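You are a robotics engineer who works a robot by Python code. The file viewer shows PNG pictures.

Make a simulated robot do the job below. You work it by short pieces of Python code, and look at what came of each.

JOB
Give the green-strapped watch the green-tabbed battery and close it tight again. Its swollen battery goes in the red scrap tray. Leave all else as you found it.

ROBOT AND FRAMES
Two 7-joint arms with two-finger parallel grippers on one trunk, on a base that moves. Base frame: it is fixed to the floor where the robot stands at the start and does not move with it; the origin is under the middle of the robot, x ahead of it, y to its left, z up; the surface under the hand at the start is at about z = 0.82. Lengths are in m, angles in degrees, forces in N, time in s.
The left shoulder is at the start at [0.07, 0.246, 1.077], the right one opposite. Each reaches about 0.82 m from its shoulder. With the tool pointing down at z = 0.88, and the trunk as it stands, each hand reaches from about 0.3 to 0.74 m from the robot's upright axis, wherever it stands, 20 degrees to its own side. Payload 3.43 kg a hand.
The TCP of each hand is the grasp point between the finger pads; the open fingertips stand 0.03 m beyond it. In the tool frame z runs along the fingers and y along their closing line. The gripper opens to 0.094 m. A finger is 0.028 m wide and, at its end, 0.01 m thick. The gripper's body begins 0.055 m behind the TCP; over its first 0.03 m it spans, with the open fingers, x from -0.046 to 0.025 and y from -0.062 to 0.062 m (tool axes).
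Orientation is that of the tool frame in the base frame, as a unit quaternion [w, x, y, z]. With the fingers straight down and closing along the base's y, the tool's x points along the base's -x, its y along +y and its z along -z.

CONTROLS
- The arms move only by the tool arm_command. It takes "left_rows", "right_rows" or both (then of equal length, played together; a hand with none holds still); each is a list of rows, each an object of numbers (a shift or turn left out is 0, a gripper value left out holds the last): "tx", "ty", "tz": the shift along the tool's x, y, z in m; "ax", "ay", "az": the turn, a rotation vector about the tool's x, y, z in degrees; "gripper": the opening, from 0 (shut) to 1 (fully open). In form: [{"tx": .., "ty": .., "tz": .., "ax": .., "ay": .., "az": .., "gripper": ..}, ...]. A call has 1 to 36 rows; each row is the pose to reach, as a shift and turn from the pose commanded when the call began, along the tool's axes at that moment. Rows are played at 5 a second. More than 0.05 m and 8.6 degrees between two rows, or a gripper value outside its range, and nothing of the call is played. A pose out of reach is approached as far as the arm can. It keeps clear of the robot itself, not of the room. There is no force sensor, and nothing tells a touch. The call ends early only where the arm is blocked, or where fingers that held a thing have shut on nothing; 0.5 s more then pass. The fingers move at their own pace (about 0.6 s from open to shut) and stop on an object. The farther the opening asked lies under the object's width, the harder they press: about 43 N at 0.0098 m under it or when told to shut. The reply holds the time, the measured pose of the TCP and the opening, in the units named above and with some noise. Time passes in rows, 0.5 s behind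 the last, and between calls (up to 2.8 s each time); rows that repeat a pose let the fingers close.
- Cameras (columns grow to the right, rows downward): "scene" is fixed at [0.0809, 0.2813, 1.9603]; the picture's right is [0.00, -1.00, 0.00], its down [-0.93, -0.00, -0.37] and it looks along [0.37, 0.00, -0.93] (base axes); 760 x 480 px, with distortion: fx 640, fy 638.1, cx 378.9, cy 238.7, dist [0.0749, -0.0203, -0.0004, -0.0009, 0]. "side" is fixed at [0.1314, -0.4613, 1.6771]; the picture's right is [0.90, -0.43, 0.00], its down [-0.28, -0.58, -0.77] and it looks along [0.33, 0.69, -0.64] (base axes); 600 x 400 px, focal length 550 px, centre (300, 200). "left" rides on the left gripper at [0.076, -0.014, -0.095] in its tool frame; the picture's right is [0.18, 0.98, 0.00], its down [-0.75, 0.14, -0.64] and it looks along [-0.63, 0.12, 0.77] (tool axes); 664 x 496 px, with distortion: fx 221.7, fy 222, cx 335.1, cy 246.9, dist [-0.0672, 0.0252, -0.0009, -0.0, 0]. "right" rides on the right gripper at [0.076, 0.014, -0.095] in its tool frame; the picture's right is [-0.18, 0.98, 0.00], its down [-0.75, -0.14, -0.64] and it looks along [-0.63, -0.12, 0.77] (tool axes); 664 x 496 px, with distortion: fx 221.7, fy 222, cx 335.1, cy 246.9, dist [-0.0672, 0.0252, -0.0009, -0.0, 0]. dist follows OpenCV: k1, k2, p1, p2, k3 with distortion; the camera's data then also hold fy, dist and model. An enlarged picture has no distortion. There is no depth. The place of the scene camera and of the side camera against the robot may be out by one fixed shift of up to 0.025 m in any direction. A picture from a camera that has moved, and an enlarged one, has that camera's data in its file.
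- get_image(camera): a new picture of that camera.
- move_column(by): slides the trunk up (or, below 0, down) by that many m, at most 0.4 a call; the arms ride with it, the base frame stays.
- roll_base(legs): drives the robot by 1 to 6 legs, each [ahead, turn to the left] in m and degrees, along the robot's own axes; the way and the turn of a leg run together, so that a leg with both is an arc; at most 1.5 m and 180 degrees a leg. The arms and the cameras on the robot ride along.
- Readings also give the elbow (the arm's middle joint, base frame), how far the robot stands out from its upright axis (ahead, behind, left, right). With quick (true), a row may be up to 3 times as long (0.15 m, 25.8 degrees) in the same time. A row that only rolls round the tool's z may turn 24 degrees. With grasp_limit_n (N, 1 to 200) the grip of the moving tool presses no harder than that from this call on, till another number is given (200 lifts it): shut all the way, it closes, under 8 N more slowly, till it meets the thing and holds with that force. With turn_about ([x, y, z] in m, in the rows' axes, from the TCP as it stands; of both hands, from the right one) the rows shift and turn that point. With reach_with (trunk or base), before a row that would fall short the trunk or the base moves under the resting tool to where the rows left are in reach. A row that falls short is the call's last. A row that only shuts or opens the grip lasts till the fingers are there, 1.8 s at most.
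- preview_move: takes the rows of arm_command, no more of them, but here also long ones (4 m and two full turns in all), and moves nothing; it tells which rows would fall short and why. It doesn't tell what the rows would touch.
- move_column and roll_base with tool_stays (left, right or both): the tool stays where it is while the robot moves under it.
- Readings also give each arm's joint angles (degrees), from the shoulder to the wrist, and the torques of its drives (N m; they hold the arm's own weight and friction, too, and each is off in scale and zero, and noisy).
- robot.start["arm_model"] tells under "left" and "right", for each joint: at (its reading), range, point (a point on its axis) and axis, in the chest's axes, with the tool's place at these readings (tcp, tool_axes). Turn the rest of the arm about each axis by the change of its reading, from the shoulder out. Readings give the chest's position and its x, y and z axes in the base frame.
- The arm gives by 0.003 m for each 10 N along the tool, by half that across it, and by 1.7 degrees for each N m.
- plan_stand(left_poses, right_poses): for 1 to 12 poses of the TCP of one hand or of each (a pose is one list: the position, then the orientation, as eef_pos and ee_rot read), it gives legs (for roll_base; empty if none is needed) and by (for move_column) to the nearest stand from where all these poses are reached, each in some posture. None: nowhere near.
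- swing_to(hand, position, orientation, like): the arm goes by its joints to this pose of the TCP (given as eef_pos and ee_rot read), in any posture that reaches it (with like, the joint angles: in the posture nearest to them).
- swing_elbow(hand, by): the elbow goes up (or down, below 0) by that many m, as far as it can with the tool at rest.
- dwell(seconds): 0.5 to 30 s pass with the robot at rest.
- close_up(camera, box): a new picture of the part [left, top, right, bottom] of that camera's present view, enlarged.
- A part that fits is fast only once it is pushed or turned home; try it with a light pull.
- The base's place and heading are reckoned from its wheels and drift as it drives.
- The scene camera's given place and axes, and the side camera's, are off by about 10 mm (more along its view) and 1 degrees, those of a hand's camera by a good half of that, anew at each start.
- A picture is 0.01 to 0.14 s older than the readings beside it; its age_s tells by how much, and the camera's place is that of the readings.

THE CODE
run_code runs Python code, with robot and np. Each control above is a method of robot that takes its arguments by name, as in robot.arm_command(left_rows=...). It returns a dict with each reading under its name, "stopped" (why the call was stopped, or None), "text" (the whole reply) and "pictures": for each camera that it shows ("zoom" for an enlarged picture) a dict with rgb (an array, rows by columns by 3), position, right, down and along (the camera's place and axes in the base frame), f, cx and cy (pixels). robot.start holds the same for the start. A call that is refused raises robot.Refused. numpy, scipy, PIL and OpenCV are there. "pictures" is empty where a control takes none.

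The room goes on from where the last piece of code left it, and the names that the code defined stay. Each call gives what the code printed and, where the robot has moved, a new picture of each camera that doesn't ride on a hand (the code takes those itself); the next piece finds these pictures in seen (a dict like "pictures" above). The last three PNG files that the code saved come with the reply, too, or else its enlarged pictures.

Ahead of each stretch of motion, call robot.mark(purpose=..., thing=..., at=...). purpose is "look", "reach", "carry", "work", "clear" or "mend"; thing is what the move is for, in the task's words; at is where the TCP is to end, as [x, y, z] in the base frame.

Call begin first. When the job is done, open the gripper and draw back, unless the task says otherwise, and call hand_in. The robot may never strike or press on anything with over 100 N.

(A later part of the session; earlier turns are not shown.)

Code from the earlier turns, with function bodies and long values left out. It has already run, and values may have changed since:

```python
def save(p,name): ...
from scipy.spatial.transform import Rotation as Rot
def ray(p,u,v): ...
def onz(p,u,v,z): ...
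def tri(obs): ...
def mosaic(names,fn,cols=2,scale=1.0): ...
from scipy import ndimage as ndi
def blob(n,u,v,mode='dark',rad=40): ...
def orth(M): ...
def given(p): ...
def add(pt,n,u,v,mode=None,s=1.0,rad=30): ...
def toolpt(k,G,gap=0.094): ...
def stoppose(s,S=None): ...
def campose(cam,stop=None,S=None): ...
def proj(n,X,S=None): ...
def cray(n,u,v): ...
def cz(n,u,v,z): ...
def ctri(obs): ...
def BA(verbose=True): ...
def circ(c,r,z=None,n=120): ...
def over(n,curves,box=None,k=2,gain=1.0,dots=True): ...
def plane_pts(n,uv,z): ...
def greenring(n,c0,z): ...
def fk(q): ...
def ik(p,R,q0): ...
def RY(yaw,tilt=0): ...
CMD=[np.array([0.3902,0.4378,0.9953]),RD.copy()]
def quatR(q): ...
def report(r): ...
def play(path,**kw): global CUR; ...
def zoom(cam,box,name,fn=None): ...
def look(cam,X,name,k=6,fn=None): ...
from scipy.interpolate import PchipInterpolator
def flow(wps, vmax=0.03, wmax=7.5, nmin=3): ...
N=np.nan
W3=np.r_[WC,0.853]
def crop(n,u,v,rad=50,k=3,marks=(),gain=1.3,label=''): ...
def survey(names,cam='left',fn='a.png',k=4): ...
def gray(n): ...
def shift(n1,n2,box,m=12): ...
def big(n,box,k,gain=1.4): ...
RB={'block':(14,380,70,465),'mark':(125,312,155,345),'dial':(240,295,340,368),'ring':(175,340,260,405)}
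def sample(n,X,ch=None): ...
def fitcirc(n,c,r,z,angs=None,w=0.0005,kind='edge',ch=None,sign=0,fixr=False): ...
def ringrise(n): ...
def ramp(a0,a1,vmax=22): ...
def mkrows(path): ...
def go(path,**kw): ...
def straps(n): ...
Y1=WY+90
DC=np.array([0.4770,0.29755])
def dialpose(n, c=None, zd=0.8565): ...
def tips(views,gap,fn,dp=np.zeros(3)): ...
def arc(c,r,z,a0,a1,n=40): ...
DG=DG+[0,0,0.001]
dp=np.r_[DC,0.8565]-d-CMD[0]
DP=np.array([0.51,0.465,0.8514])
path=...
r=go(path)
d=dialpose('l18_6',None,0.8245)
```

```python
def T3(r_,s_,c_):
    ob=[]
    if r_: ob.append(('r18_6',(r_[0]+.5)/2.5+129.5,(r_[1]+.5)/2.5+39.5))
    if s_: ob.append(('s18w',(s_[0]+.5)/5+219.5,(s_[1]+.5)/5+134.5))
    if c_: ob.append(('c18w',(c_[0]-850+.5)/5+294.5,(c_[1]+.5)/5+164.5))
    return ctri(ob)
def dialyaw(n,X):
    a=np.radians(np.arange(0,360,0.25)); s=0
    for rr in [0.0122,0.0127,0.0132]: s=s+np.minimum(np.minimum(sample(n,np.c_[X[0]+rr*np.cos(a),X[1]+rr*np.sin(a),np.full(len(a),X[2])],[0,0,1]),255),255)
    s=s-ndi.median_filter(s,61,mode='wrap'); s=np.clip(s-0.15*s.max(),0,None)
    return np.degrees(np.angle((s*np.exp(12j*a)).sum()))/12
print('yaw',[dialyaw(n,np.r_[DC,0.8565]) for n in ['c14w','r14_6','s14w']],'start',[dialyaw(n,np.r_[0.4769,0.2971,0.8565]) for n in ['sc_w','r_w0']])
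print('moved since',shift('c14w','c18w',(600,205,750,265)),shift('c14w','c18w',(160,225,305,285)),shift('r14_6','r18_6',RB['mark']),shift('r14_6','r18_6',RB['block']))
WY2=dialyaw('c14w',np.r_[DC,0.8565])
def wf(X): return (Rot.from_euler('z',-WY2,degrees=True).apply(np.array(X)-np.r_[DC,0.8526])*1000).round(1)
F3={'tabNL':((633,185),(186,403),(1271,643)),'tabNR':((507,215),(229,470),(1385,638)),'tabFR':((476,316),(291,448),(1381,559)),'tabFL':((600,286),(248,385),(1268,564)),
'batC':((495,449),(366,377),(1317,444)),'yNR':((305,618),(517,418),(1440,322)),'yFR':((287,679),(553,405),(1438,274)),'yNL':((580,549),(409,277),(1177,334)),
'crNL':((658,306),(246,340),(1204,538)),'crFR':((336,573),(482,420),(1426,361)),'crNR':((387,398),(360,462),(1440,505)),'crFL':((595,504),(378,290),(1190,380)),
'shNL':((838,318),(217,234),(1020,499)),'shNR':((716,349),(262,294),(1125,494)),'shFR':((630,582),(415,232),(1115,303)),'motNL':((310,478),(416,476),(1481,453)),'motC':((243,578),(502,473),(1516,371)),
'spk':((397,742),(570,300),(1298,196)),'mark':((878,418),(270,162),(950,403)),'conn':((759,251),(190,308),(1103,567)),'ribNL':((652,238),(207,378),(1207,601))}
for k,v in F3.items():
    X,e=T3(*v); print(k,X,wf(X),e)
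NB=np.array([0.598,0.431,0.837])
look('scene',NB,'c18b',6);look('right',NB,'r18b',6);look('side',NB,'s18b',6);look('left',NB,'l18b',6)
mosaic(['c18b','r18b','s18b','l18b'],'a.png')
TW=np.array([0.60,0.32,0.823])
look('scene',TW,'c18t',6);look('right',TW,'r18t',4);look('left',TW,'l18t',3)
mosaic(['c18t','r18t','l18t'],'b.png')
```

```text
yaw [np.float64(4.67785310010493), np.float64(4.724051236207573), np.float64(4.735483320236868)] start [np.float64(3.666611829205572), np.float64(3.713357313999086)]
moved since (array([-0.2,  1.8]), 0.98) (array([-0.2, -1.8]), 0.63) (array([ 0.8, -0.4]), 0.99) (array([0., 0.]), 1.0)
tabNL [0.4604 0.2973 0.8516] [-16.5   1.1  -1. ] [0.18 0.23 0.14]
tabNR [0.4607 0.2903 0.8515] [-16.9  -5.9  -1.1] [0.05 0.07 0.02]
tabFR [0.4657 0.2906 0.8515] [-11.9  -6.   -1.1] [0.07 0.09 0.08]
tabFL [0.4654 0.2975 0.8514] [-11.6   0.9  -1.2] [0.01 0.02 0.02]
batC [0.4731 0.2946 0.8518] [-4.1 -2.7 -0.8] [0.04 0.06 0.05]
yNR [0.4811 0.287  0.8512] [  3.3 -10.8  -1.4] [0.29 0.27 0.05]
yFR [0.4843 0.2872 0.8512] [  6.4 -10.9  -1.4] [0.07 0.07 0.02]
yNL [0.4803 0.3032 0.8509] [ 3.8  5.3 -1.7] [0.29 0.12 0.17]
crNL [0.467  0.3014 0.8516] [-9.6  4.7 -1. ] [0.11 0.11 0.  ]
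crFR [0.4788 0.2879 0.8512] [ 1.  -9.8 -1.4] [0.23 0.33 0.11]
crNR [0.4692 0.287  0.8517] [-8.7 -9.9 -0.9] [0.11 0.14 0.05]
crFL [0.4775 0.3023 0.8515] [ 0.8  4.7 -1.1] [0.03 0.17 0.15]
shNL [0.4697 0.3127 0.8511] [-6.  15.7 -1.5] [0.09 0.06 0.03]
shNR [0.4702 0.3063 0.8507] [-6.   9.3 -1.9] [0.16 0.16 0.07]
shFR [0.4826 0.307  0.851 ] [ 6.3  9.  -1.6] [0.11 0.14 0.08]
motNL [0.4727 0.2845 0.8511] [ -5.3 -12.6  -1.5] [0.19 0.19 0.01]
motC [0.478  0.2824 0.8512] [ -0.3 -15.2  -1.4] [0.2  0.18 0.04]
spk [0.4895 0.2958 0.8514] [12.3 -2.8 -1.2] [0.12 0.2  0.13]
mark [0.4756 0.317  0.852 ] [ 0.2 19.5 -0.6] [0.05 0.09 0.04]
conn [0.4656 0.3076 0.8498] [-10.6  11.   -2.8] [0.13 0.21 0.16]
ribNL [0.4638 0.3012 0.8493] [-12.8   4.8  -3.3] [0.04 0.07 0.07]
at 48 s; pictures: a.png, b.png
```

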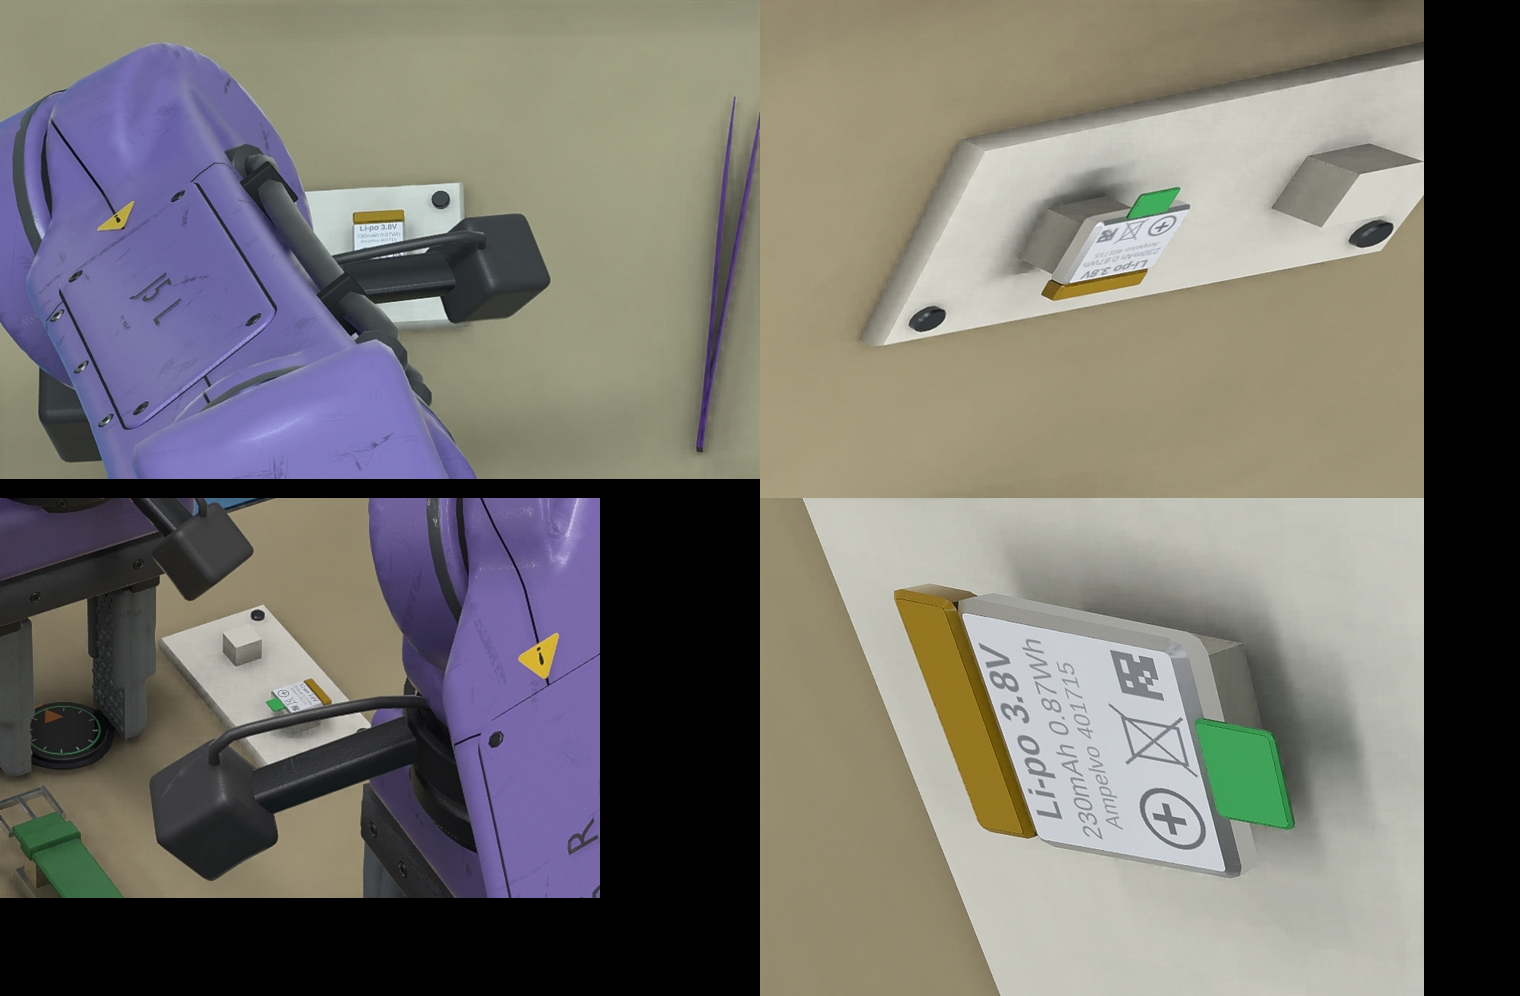

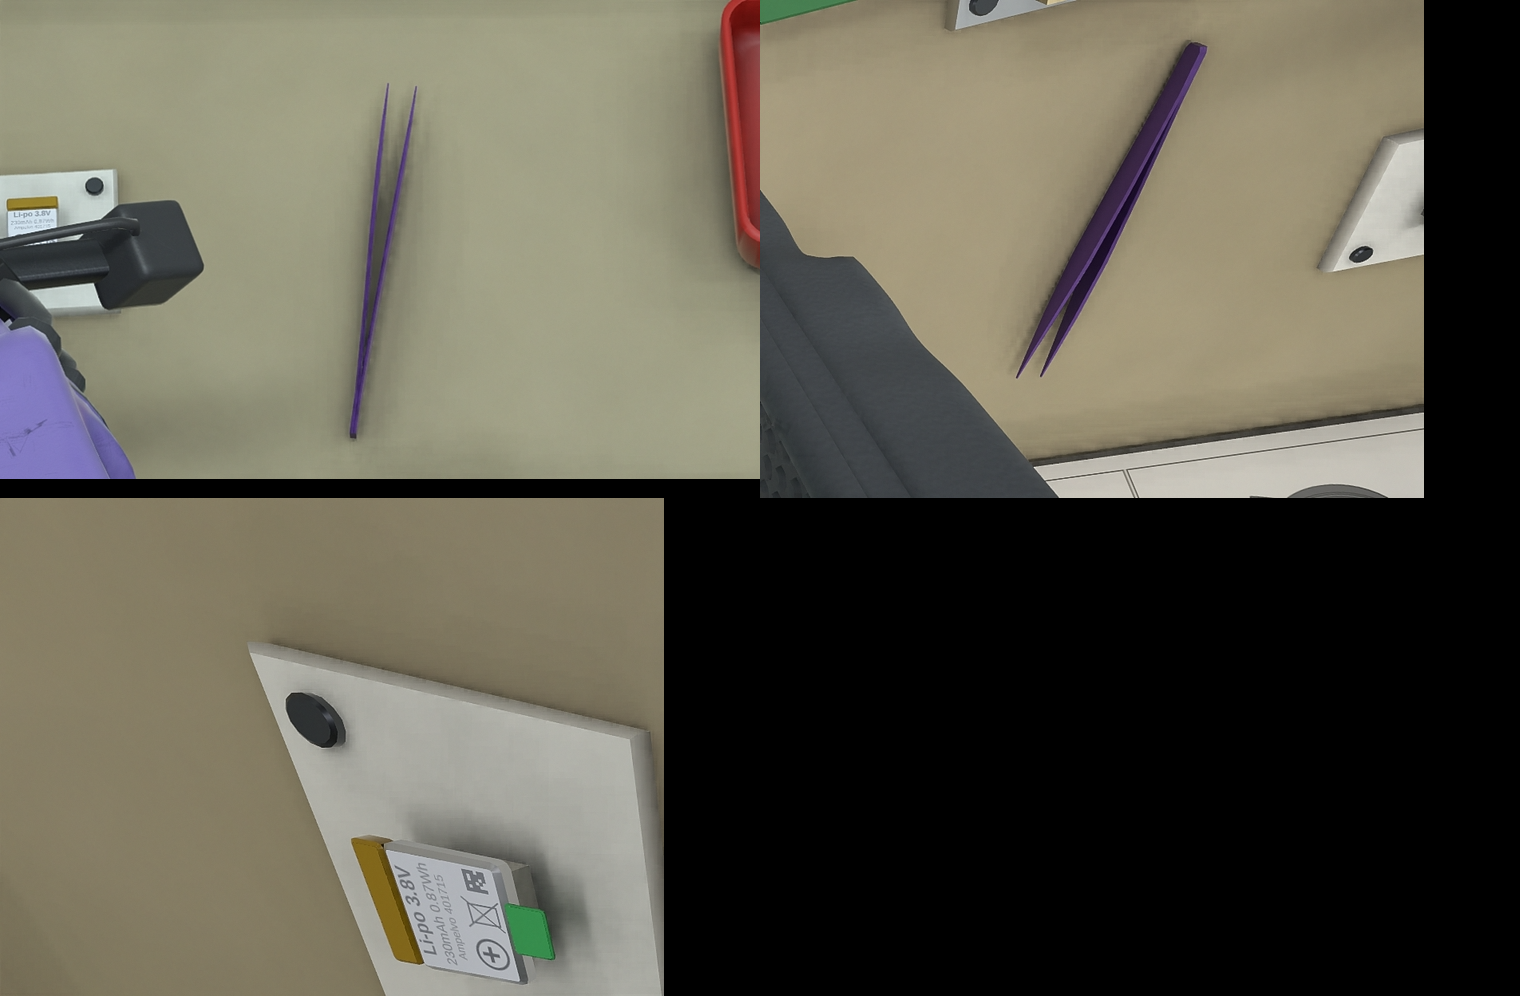

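```python
look('right',[0.56,0.325,0.824],'r18t1',6);look('right',[0.635,0.315,0.824],'r18t2',6); look('side',[0.55,0.325,0.824],'s18t',6)
mosaic([big('r18t1',(200,80,500,400),3,1.8),big('r18t2',(200,80,500,400),3,1.8)],'a.png')
mosaic([big('c18t',(340,70,440,260),5,1.5),big('c18t',(320,255,420,445),5,1.5)],'b.png')
big('s18t',(220,150,400,250),5,1.8).save('c.png')
print(ctri([('c18t',388,83.5),('r18t',281,377)]),ctri([('c18t',416,86.5),('r18t',257,378)]),ctri([('c18t',353,433),('r18t',443,44)]))
```

```text
(array([0.6555, 0.3179, 0.825 ]), array([0.1, 0.1])) (array([0.6544, 0.3086, 0.825 ]), array([0.06, 0.06])) (array([0.5307, 0.3274, 0.8261]), array([0.34, 0.34]))
at 48 s; pictures: a.png, b.png, c.png
```

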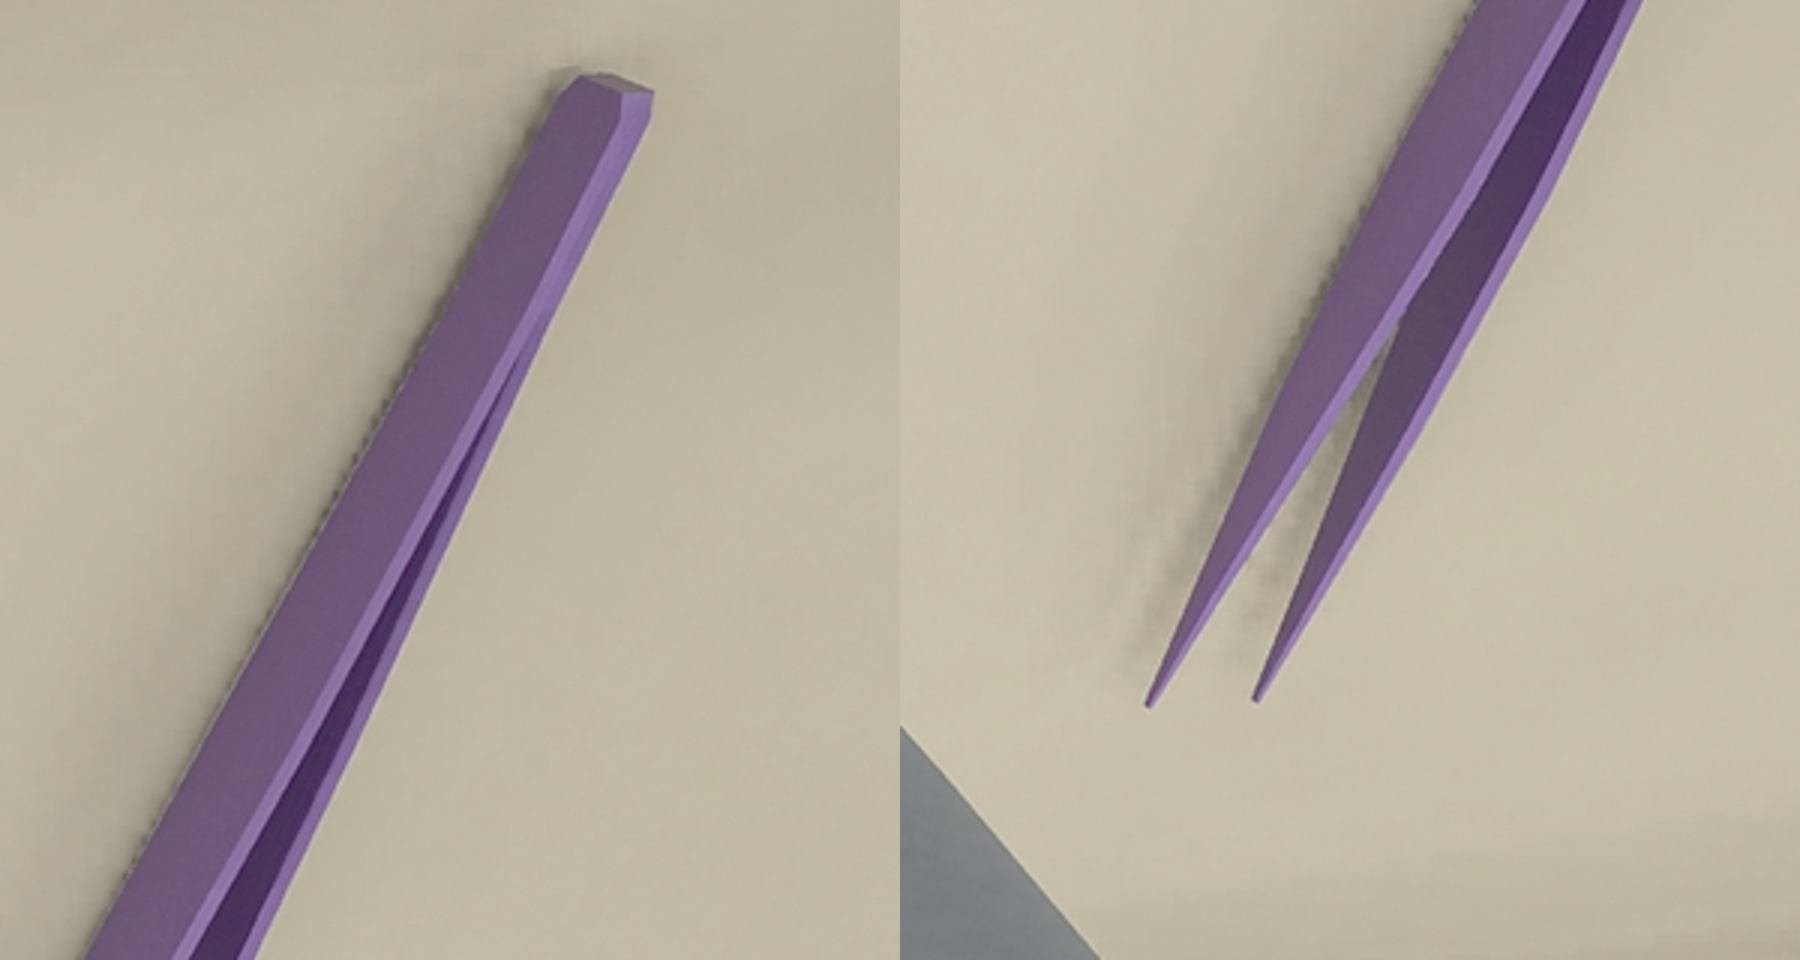

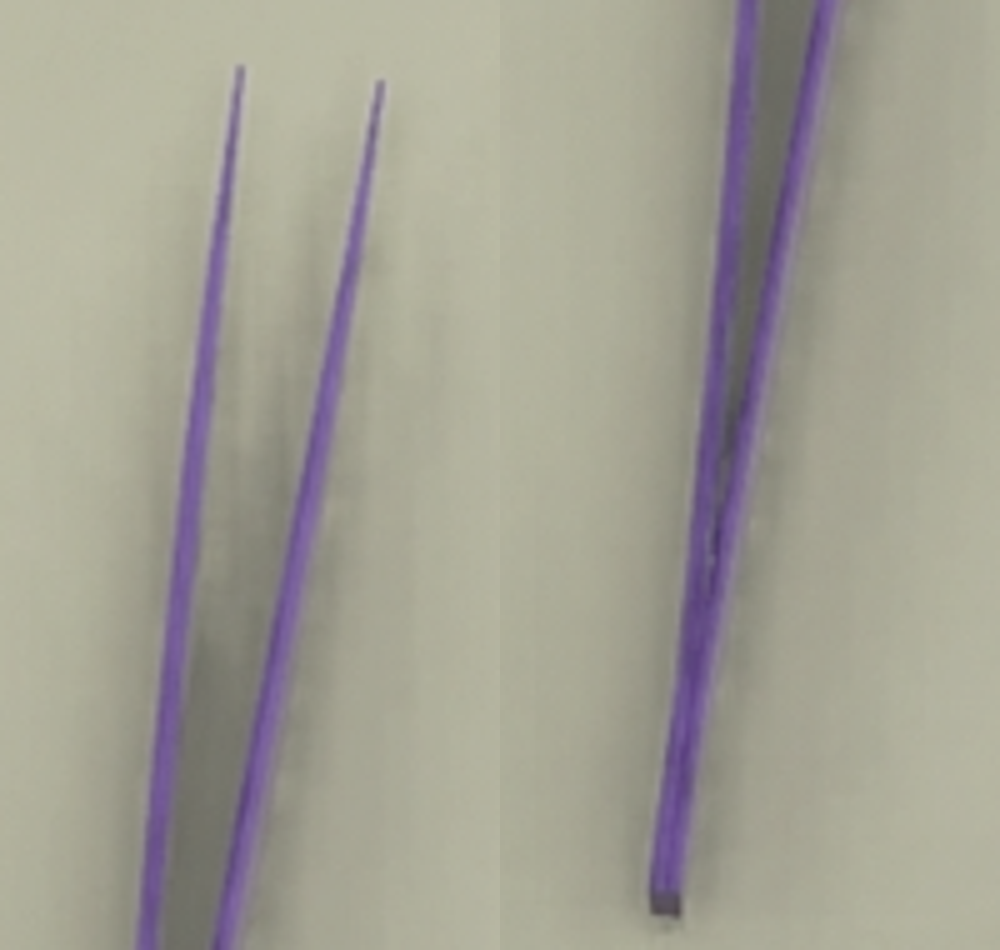

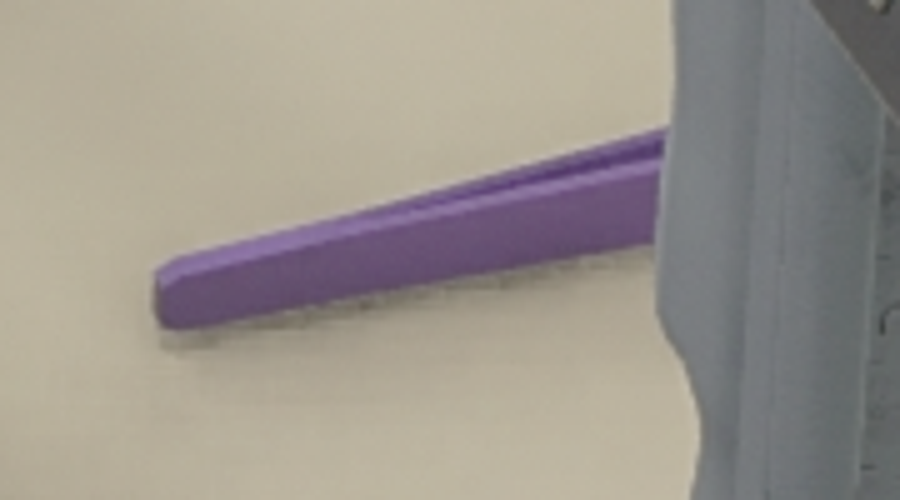

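```python
TL=np.array([0.6555,0.3179,0.825]);TR=np.array([0.6544,0.3086,0.825]);TE=np.array([0.5303,0.3274,0.825])
ta=((TL+TR)/2-TE);print(np.linalg.norm(ta));ta/=np.linalg.norm(ta);tb=np.cross([0,0,1],ta);TY=np.degrees(np.arctan2(ta[1],ta[0]));print(TY)
w=np.linspace(-0.009,0.009,361)
for s in range(5,126,8):
    X=TE+ta*s/1000+np.outer(w,tb); g=sample('c18t',X,[0,-1,1]); th=(g.max()+np.median(g))/2; m=g>th; e=w[1:][m[1:]!=m[:-1]]
    zz=np.linspace(-0.02,0.025,451); n='r18t1' if s<65 else 'r18t2'; g=sample(n,TE+ta*s/1000+tb*e[0]+np.outer(zz,[0,0,1]),[0,-1,1]); m=g>0; e2=zz[1:][m[1:]!=m[:-1]]
    print(s,(e*1000).round(1),'lower edge z',(e2[:1]*1000).round(1))
C=np.r_[DC,0.852]
cs=[circ(C,0.0186,0.852),circ(C,0.0202,0.852)]
over('r18_6',cs,(130,40,560,420),2.5,2.4).save('a.png'); over('s18w',cs,(220,135,380,285),6,2.4).save('b.png');over('c18w',cs,(295,165,465,330),6,2).save('c.png')
```

```text
0.12545056795407497
-6.476369838682193
5 [-0.7  1.5] lower edge z [-4.]
13 [-0.7  1.5] lower edge z [-4.2]
21 [-1.1  1.7] lower edge z [-4.3]
29 [-1.4  2.1] lower edge z [-4.3]
37 [-1.7 -0.2  0.9  2.5] lower edge z [-4.5]
45 [-2.  -0.5  1.2  2.7] lower edge z [-4.6]
53 [-2.4 -0.9  1.5  3.2] lower edge z [-4.7]
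61 [-2.7 -1.2  2.1  3.5] lower edge z [-4.9]
69 [-3.2 -1.6  2.6  3.9] lower edge z [-4.8]
77 [-3.5 -1.9  2.8  4.2] lower edge z [-4.6]
85 [-3.8 -2.3  3.2  4.6] lower edge z [-4.2]
93 [-4.2 -2.6  3.4  4.9] lower edge z [-3.5]
101 [-4.5 -3.   3.6  5. ] lower edge z [-2.8]
109 [-4.8 -3.4  3.9  5.2] lower edge z [-1.9]
117 [-4.8 -3.8  4.1  5.2] lower edge z [-1.2]
125 [-5.  -4.   4.4  5.3] lower edge z [-0.4]
at 48 s; pictures: a.png, b.png, c.png
```

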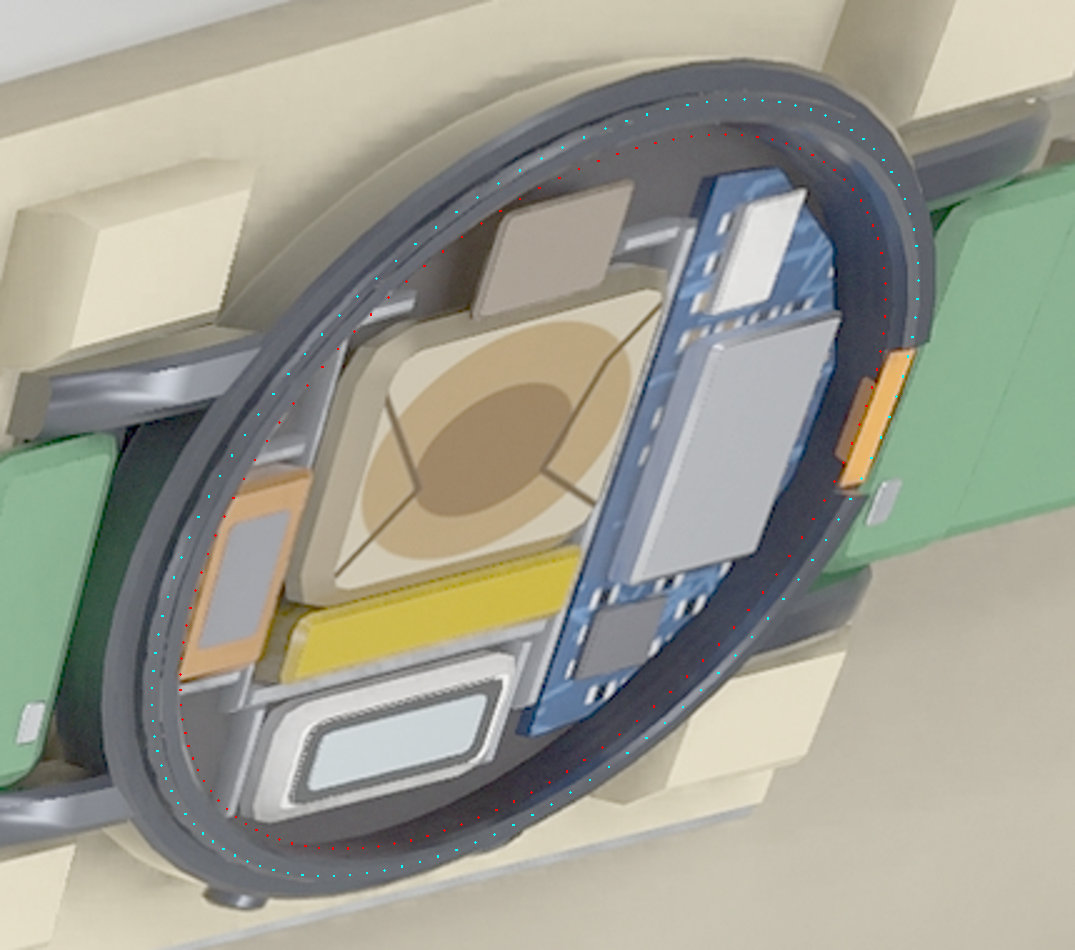

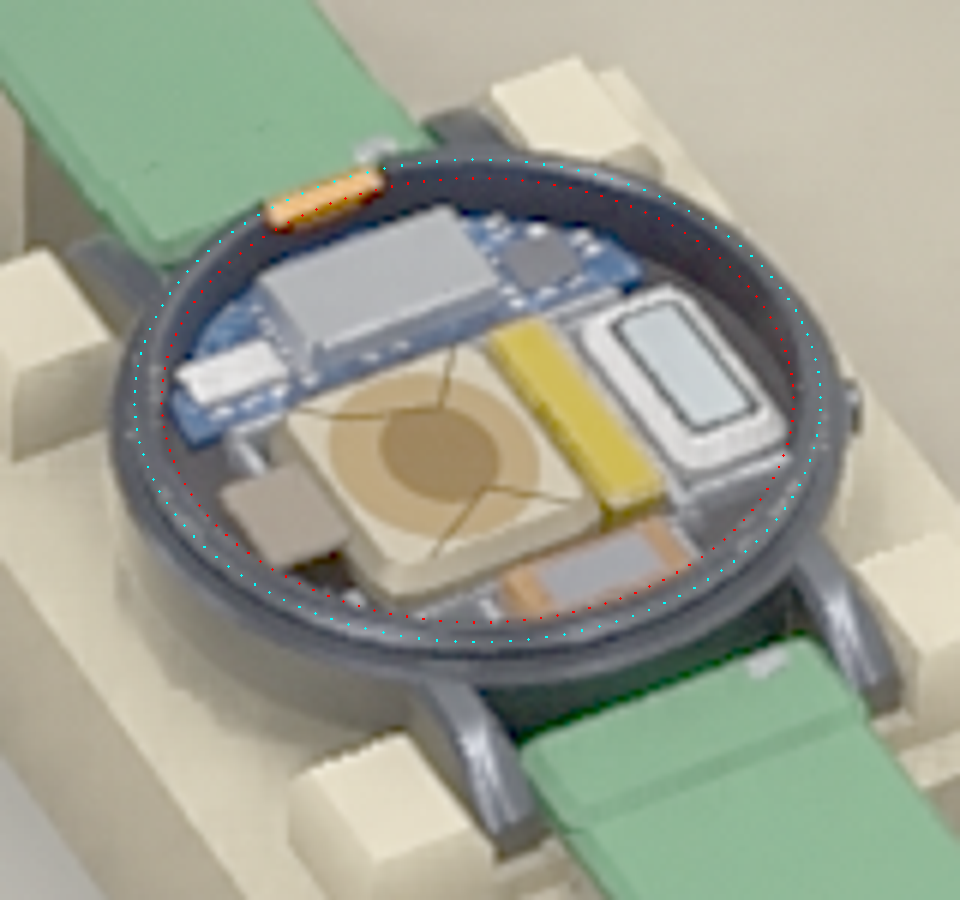

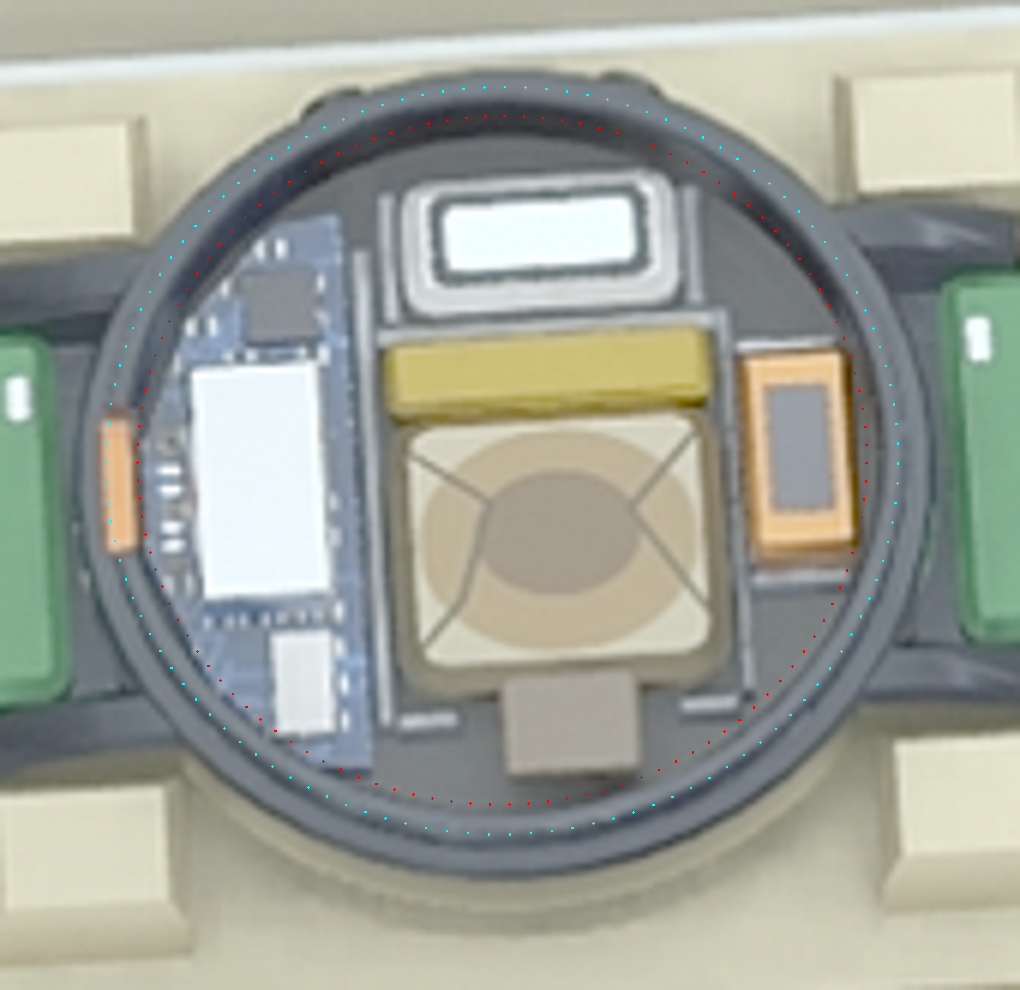

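```python
look('scene',[0.645,0.16,0.83],'c18tr',5,'a.png'); look('right',[0.645,0.14,0.83],'r18tr',5,'b.png')
TE=TE+tb*0.00035
def twpose(tip,yaw,th,L=0.0565,h=0.0245):
    R=RY(yaw,-th); return np.array(tip)-R@np.array([L,0,h])
TG=TE+ta*0.069; TG[2]=0.8506
print(TG)
def pv(wps):
    path=[]
    for a,b in zip(wps[:-1],wps[1:]):
        a=np.array(a,float);b=np.array(b,float); n=max(1,int(np.ceil(max(np.abs(b-a)[3:5].max()/45,np.linalg.norm((b-a)[:3])/0.1))))
        for t in np.linspace(0,1,n+1)[1:]:
            c=a+(b-a)*t; path.append((c[:3],RY(c[3],c[4]),None))
        print(len(path),end=' ')
    print(robot.preview_move(left_rows=mkrows(path))['text'])
tab=np.array([0.4642,0.294,0.8498])
for th in [50,55,60]:
  for yo in [180]:
    base=[[*CMD[0],Y1,0],[*CMD[0][:2],0.89,Y1,0],[*TG[:2],0.89,TY+yo,0],[*TG,TY+yo,0],[*TG[:2],0.90,TY+yo,0],[*twpose(tab+[0,0,0.02],4.7+yo,th),4.7+yo,-th],[*twpose(tab,4.7+yo,th),4.7+yo,-th],[*twpose(tab+[0,0,0.04],4.7+yo,th),4.7+yo,-th]]
    for yt in [0,-30,-60]:
        print(th,yo,yt,end=': '); pv(base+[[*twpose([0.635,0.19,0.88],yo+yt,32),yo+yt,-32],[*twpose([0.635,0.19,0.83],yo+yt,32),yo+yt,-32]])
```

```text
[0.5989 0.32   0.8506]
50 180 0: 1 3 4 5 7 8 9 11 12 left hand would fall short: row 6, 7, 8, 9, 10, 11, 12 (row 6: the arm would meet the robot's body; short by 0.046 m and 16.0 degrees; no clear posture reaches the last pose from here; it does with the base 0.1 m ahead and 0.0 to the left; it does with the tool turned by [18.0, -21.0, -11.0] degrees about the base axes; with reach_with the robot looks for a place from which the rows are in reach)
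50 180 -30: 1 3 4 5 7 8 9 11 12 left hand would fall short: row 6, 7, 8, 9, 10, 11, 12 (row 6: the arm would meet the robot's body; short by 0.046 m and 16.0 degrees; the last pose is in reach with the trunk moved by -0.05 m; with reach_with the robot looks for a place from which the rows are in reach)
50 180 -60: 1 3 4 5 7 8 9 11 12 left hand would fall short: row 6, 7, 8, 9, 10, 11, 12 (row 6: the arm would meet the robot's body; short by 0.046 m and 16.0 degrees; another posture of the arm reaches the last pose; with reach_with the robot looks for a place from which the rows are in reach)
55 180 0: 1 3 4 5 7 8 9 11 12 left hand would fall short: row 6, 7, 8, 9, 10, 11, 12 (row 6: joint 7 at its end (1 is at the shoulder); short by 0.048 m and 19.0 degrees; no clear posture reaches the last pose from here; it does with the base 0.1 m ahead and 0.0 to the left; it does with the tool turned by [18.0, -21.0, -11.0] degrees about the base axes; with reach_with the robot looks for a place from which the rows are in reach)
55 180 -30: 1 3 4 5 7 8 9 11 12 left hand would fall short: row 6, 7, 8, 9, 10, 11, 12 (row 6: joint 7 at its end (1 is at the shoulder); short by 0.048 m and 19.0 degrees; the last pose is in reach with the trunk moved by -0.05 m; with reach_with the robot looks for a place from which the rows are in reach)
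55 180 -60: 1 3 4 5 7 8 9 11 12 left hand would fall short: row 6, 7, 8, 9, 10, 11, 12 (row 6: joint 7 at its end (1 is at the shoulder); short by 0.048 m and 19.0 degrees; another posture of the arm reaches the last pose; with reach_with the robot looks for a place from which the rows are in reach)
60 180 0: 1 3 4 5 7 8 9 11 12 left hand would fall short: row 6, 7, 8, 9, 10, 11, 12 (row 6: the arm would meet the robot's body; short by 0.049 m and 22.0 degrees; no clear posture reaches the last pose from here; it does with the base 0.1 m ahead and 0.0 to the left; it does with the tool turned by [18.0, -21.0, -11.0] degrees about the base axes; with reach_with the robot looks for a place from which the rows are in reach)
60 180 -30: 1 3 4 5 7 8 9 11 12 left hand would fall short: row 6, 7, 8, 9, 10, 11, 12 (row 6: the arm would meet the robot's body; short by 0.049 m and 22.0 degrees; the last pose is in reach with the trunk moved by -0.05 m; with reach_with the robot looks for a place from which the rows are in reach)
60 180 -60: 1 3 4 5 7 8 9 11 12 left hand would fall short: row 6, 7, 8, 9, 10, 11, 12 (row 6: the arm would meet the robot's body; short by 0.049 m and 22.0 degrees; another posture of the arm reaches the last pose; with reach_with the robot looks for a place from which the rows are in reach)
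at 48 s; pictures: scene, side, a.png, b.png
```

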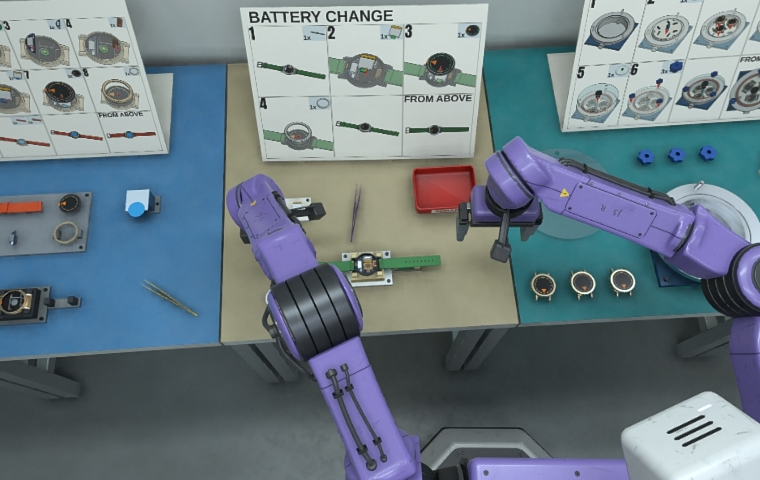

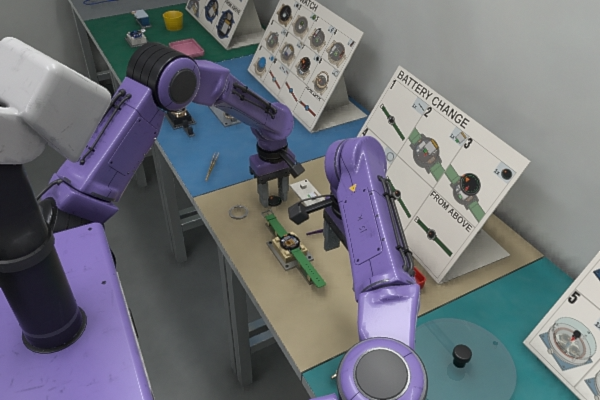

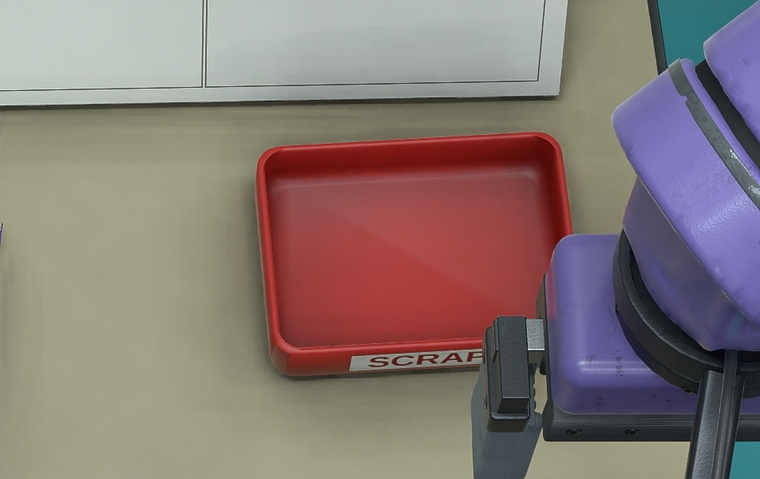

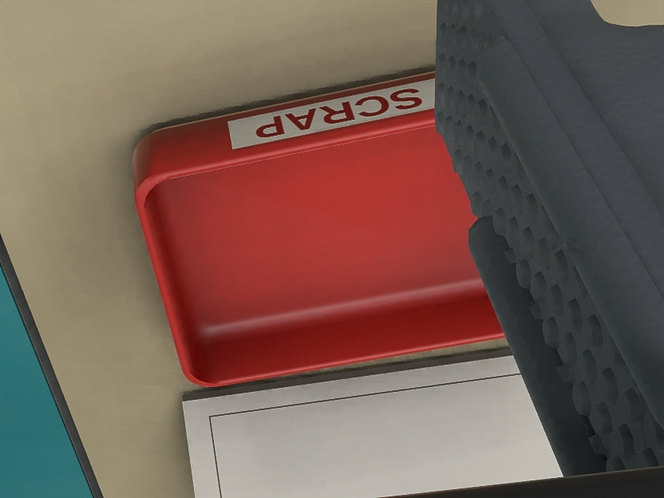

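```python
print('tray rim FR',ctri([('c18tr',553,138),('r18tr',192,381)]))
for z in [0.84]:
    for uv in [(260,150),(275,350),(560,133)]: print(cz('c18tr',*uv,z))
print(cz('c18tr',275,376,0.82),'card',cz('c18tr',559,98,0.82),cz('c18tr',10,107,0.82),ctri([('c18tr',539,80),('r18tr',209,417)]))
for th in [50,58]:
  for yo in [0,-180]:
    base=[[*CMD[0],Y1,0],[*CMD[0][:2],0.89,Y1,0],[*TG[:2],0.89,TY+yo,0],[*TG,TY+yo,0],[*TG[:2],0.90,TY+yo,0],[*twpose(tab+[0,0,0.02],4.7+yo,th),4.7+yo,-th],[*twpose(tab,4.7+yo,th),4.7+yo,-th],[*twpose(tab+[0,0,0.04],4.7+yo,th),4.7+yo,-th]]
    for yt in [20,0,-30]:
        print(th,yo,yt,end=': '); pv(base+[[*twpose([0.635,0.19,0.88],yo+yt,32),yo+yt,-32],[*twpose([0.635,0.19,0.83],yo+yt,32),yo+yt,-32]])
```

```text
tray rim FR (array([0.6827, 0.0919, 0.8435]), array([0.1, 0.1]))
[0.6791 0.2071 0.84  ]
[0.5928 0.2031 0.84  ]
[0.6868 0.0885 0.84  ]
[0.5907 0.202  0.82  ] card [0.7135 0.0846 0.82  ] [0.7091 0.3062 0.82  ] (array([0.7148, 0.0946, 0.8322]), array([0.28, 0.28]))
50 0 20: 1 4 5 6 8 9 10 13 14 left hand would fall short: row 14 (row 14: the arm would meet the other arm; short by 0.05 m and 0.0 degrees; another posture of the arm reaches the last pose; with reach_with the robot looks for a place from which the rows are in reach)
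50 0 0: 1 4 5 6 8 9 10 13 14 every row is in reach
50 0 -30: 1 4 5 6 8 9 10 13 14 every row is in reach
50 -180 20: 1 8 9 10 12 13 14 16 17 left hand would fall short: row 17 (row 17: the arm is stretched; short by 0.029 m and 0.0 degrees; the last pose is in reach with the trunk moved by -0.05 m; with reach_with the robot looks for a place from which the rows are in reach)
50 -180 0: 1 8 9 10 12 13 14 16 17 left hand would fall short: row 16, 17 (row 16: joint 6 at its end (1 is at the shoulder); short by 0.01 m and 1.0 degrees; no clear posture reaches the last pose from here; it does with the base 0.1 m ahead and 0.0 to the left; it does with the tool turned by [18.0, -21.0, -11.0] degrees about the base axes; with reach_with the robot looks for a place from which the rows are in reach)
50 -180 -30: 1 8 9 10 12 13 14 16 17 left hand would fall short: row 17 (row 17: the arm would meet the other arm; short by 0.02 m and 0.0 degrees; the last pose is in reach with the trunk moved by -0.05 m; with reach_with the robot looks for a place from which the rows are in reach)
58 0 20: 1 4 5 6 8 9 10 13 14 left hand would fall short: row 8, 10, 13, 14 (row 8: joint 4 at its end (1 is at the shoulder); short by 0.003 m and 1.0 degrees; another posture of the arm reaches the last pose; with reach_with the robot looks for a place from which the rows are in reach)
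58 0 0: 1 4 5 6 8 9 10 13 14 left hand would fall short: row 8, 10 (row 8: joint 4 at its end (1 is at the shoulder); short by 0.003 m and 1.0 degrees; another posture of the arm reaches the last pose; with reach_with the robot looks for a place from which the rows are in reach)
58 0 -30: 1 4 5 6 8 9 10 13 14 left hand would fall short: row 8, 10 (row 8: joint 4 at its end (1 is at the shoulder); short by 0.003 m and 1.0 degrees; another posture of the arm reaches the last pose; with reach_with the robot looks for a place from which the rows are in reach)
58 -180 20: 1 8 9 10 12 13 14 16 17 every row is in reach
58 -180 0: 1 8 9 10 12 13 14 16 17 left hand would fall short: row 16, 17 (row 16: joint 6 at its end (1 is at the shoulder); short by 0.011 m and 1.0 degrees; no clear posture reaches the last pose from here; it does with the base 0.1 m ahead and 0.0 to the left; it does with the tool turned by [18.0, -21.0, -11.0] degrees about the base axes; with reach_with the robot looks for a place from which the rows are in reach)
58 -180 -30: 1 8 9 10 12 13 14 16 17 left hand would fall short: row 17 (row 17: the arm is stretched; short by 0.01 m and 0.0 degrees; the last pose is in reach with the trunk moved by -0.05 m; with reach_with the robot looks for a place from which the rows are in reach)
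at 48 s; pictures: scene, side
```

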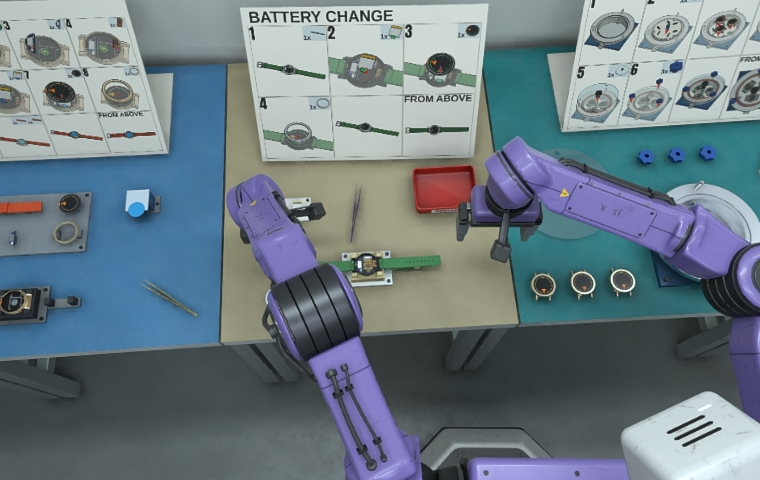

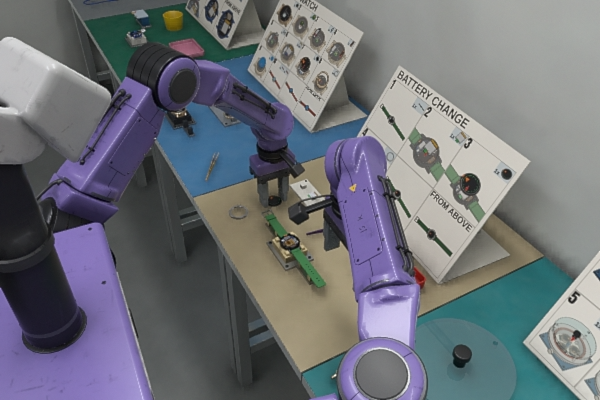

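```python
YT=TY-180
TGc=TG-np.array([0.0002,0.0004,0])
robot.mark(purpose='reach',thing='tweezers',at=TGc.tolist())
n=35; t=np.linspace(0,1,n+1); a=0.05; e=np.where(t<a,t*t/(2*a),np.where(t>1-a,1-a-(1-t)**2/(2*a),t-a/2))/(1-a)
yaws=Y1+(YT-Y1)*e; print(np.abs(np.diff(yaws)).max())
f=PchipInterpolator([0,0.17,0.55,0.9,1],np.array([[*DP,0.053],[*DP[:2],0.885,0.053],[0.553,0.39,0.91,0.04],[*TGc[:2],0.888,0.022],[*TGc[:2],0.870,0.022]]))
P=f(t)
path=[(DP,RY(Y1),0.053)]+[(P[i,:3],RY(yaws[i]),0.053 if t[i]<0.4 else 0.022) for i in range(1,n+1)]
r=go(path)
look('left',TG-[0,0,0.026],'l19t',2,'a.png'); look('scene',TG-[0,0,0.026],'c19t',6); look('right',TG-[0,0,0.02],'r19t',4); look('side',DP-[0,0,0.028],'s19d',6); look('right',DP-[0,0,0.028],'r19d',6)
mosaic(['c19t','r19t','s19d','r19d'],'b.png')
```

```text
8.42334946883257
stopped None t 55.9 cmd [0.5987 0.3196 0.87  ] err mm [ 0.2 -0.8  1.1] deg [ 0.12  0.11 -0.29] gap 0.0238
  q [113.9, 40.6, 48.1, 74.0, -39.8, -85.2, -139.4] tau [15.16, -1.66, 5.68, -2.95, -0.1, 0.11, 0.1] chest [0.001, 0.0008, 1.0774] right [0.4879, 0.0888, 1.0016]
at 56 s; pictures: scene, side, a.png, b.png
```

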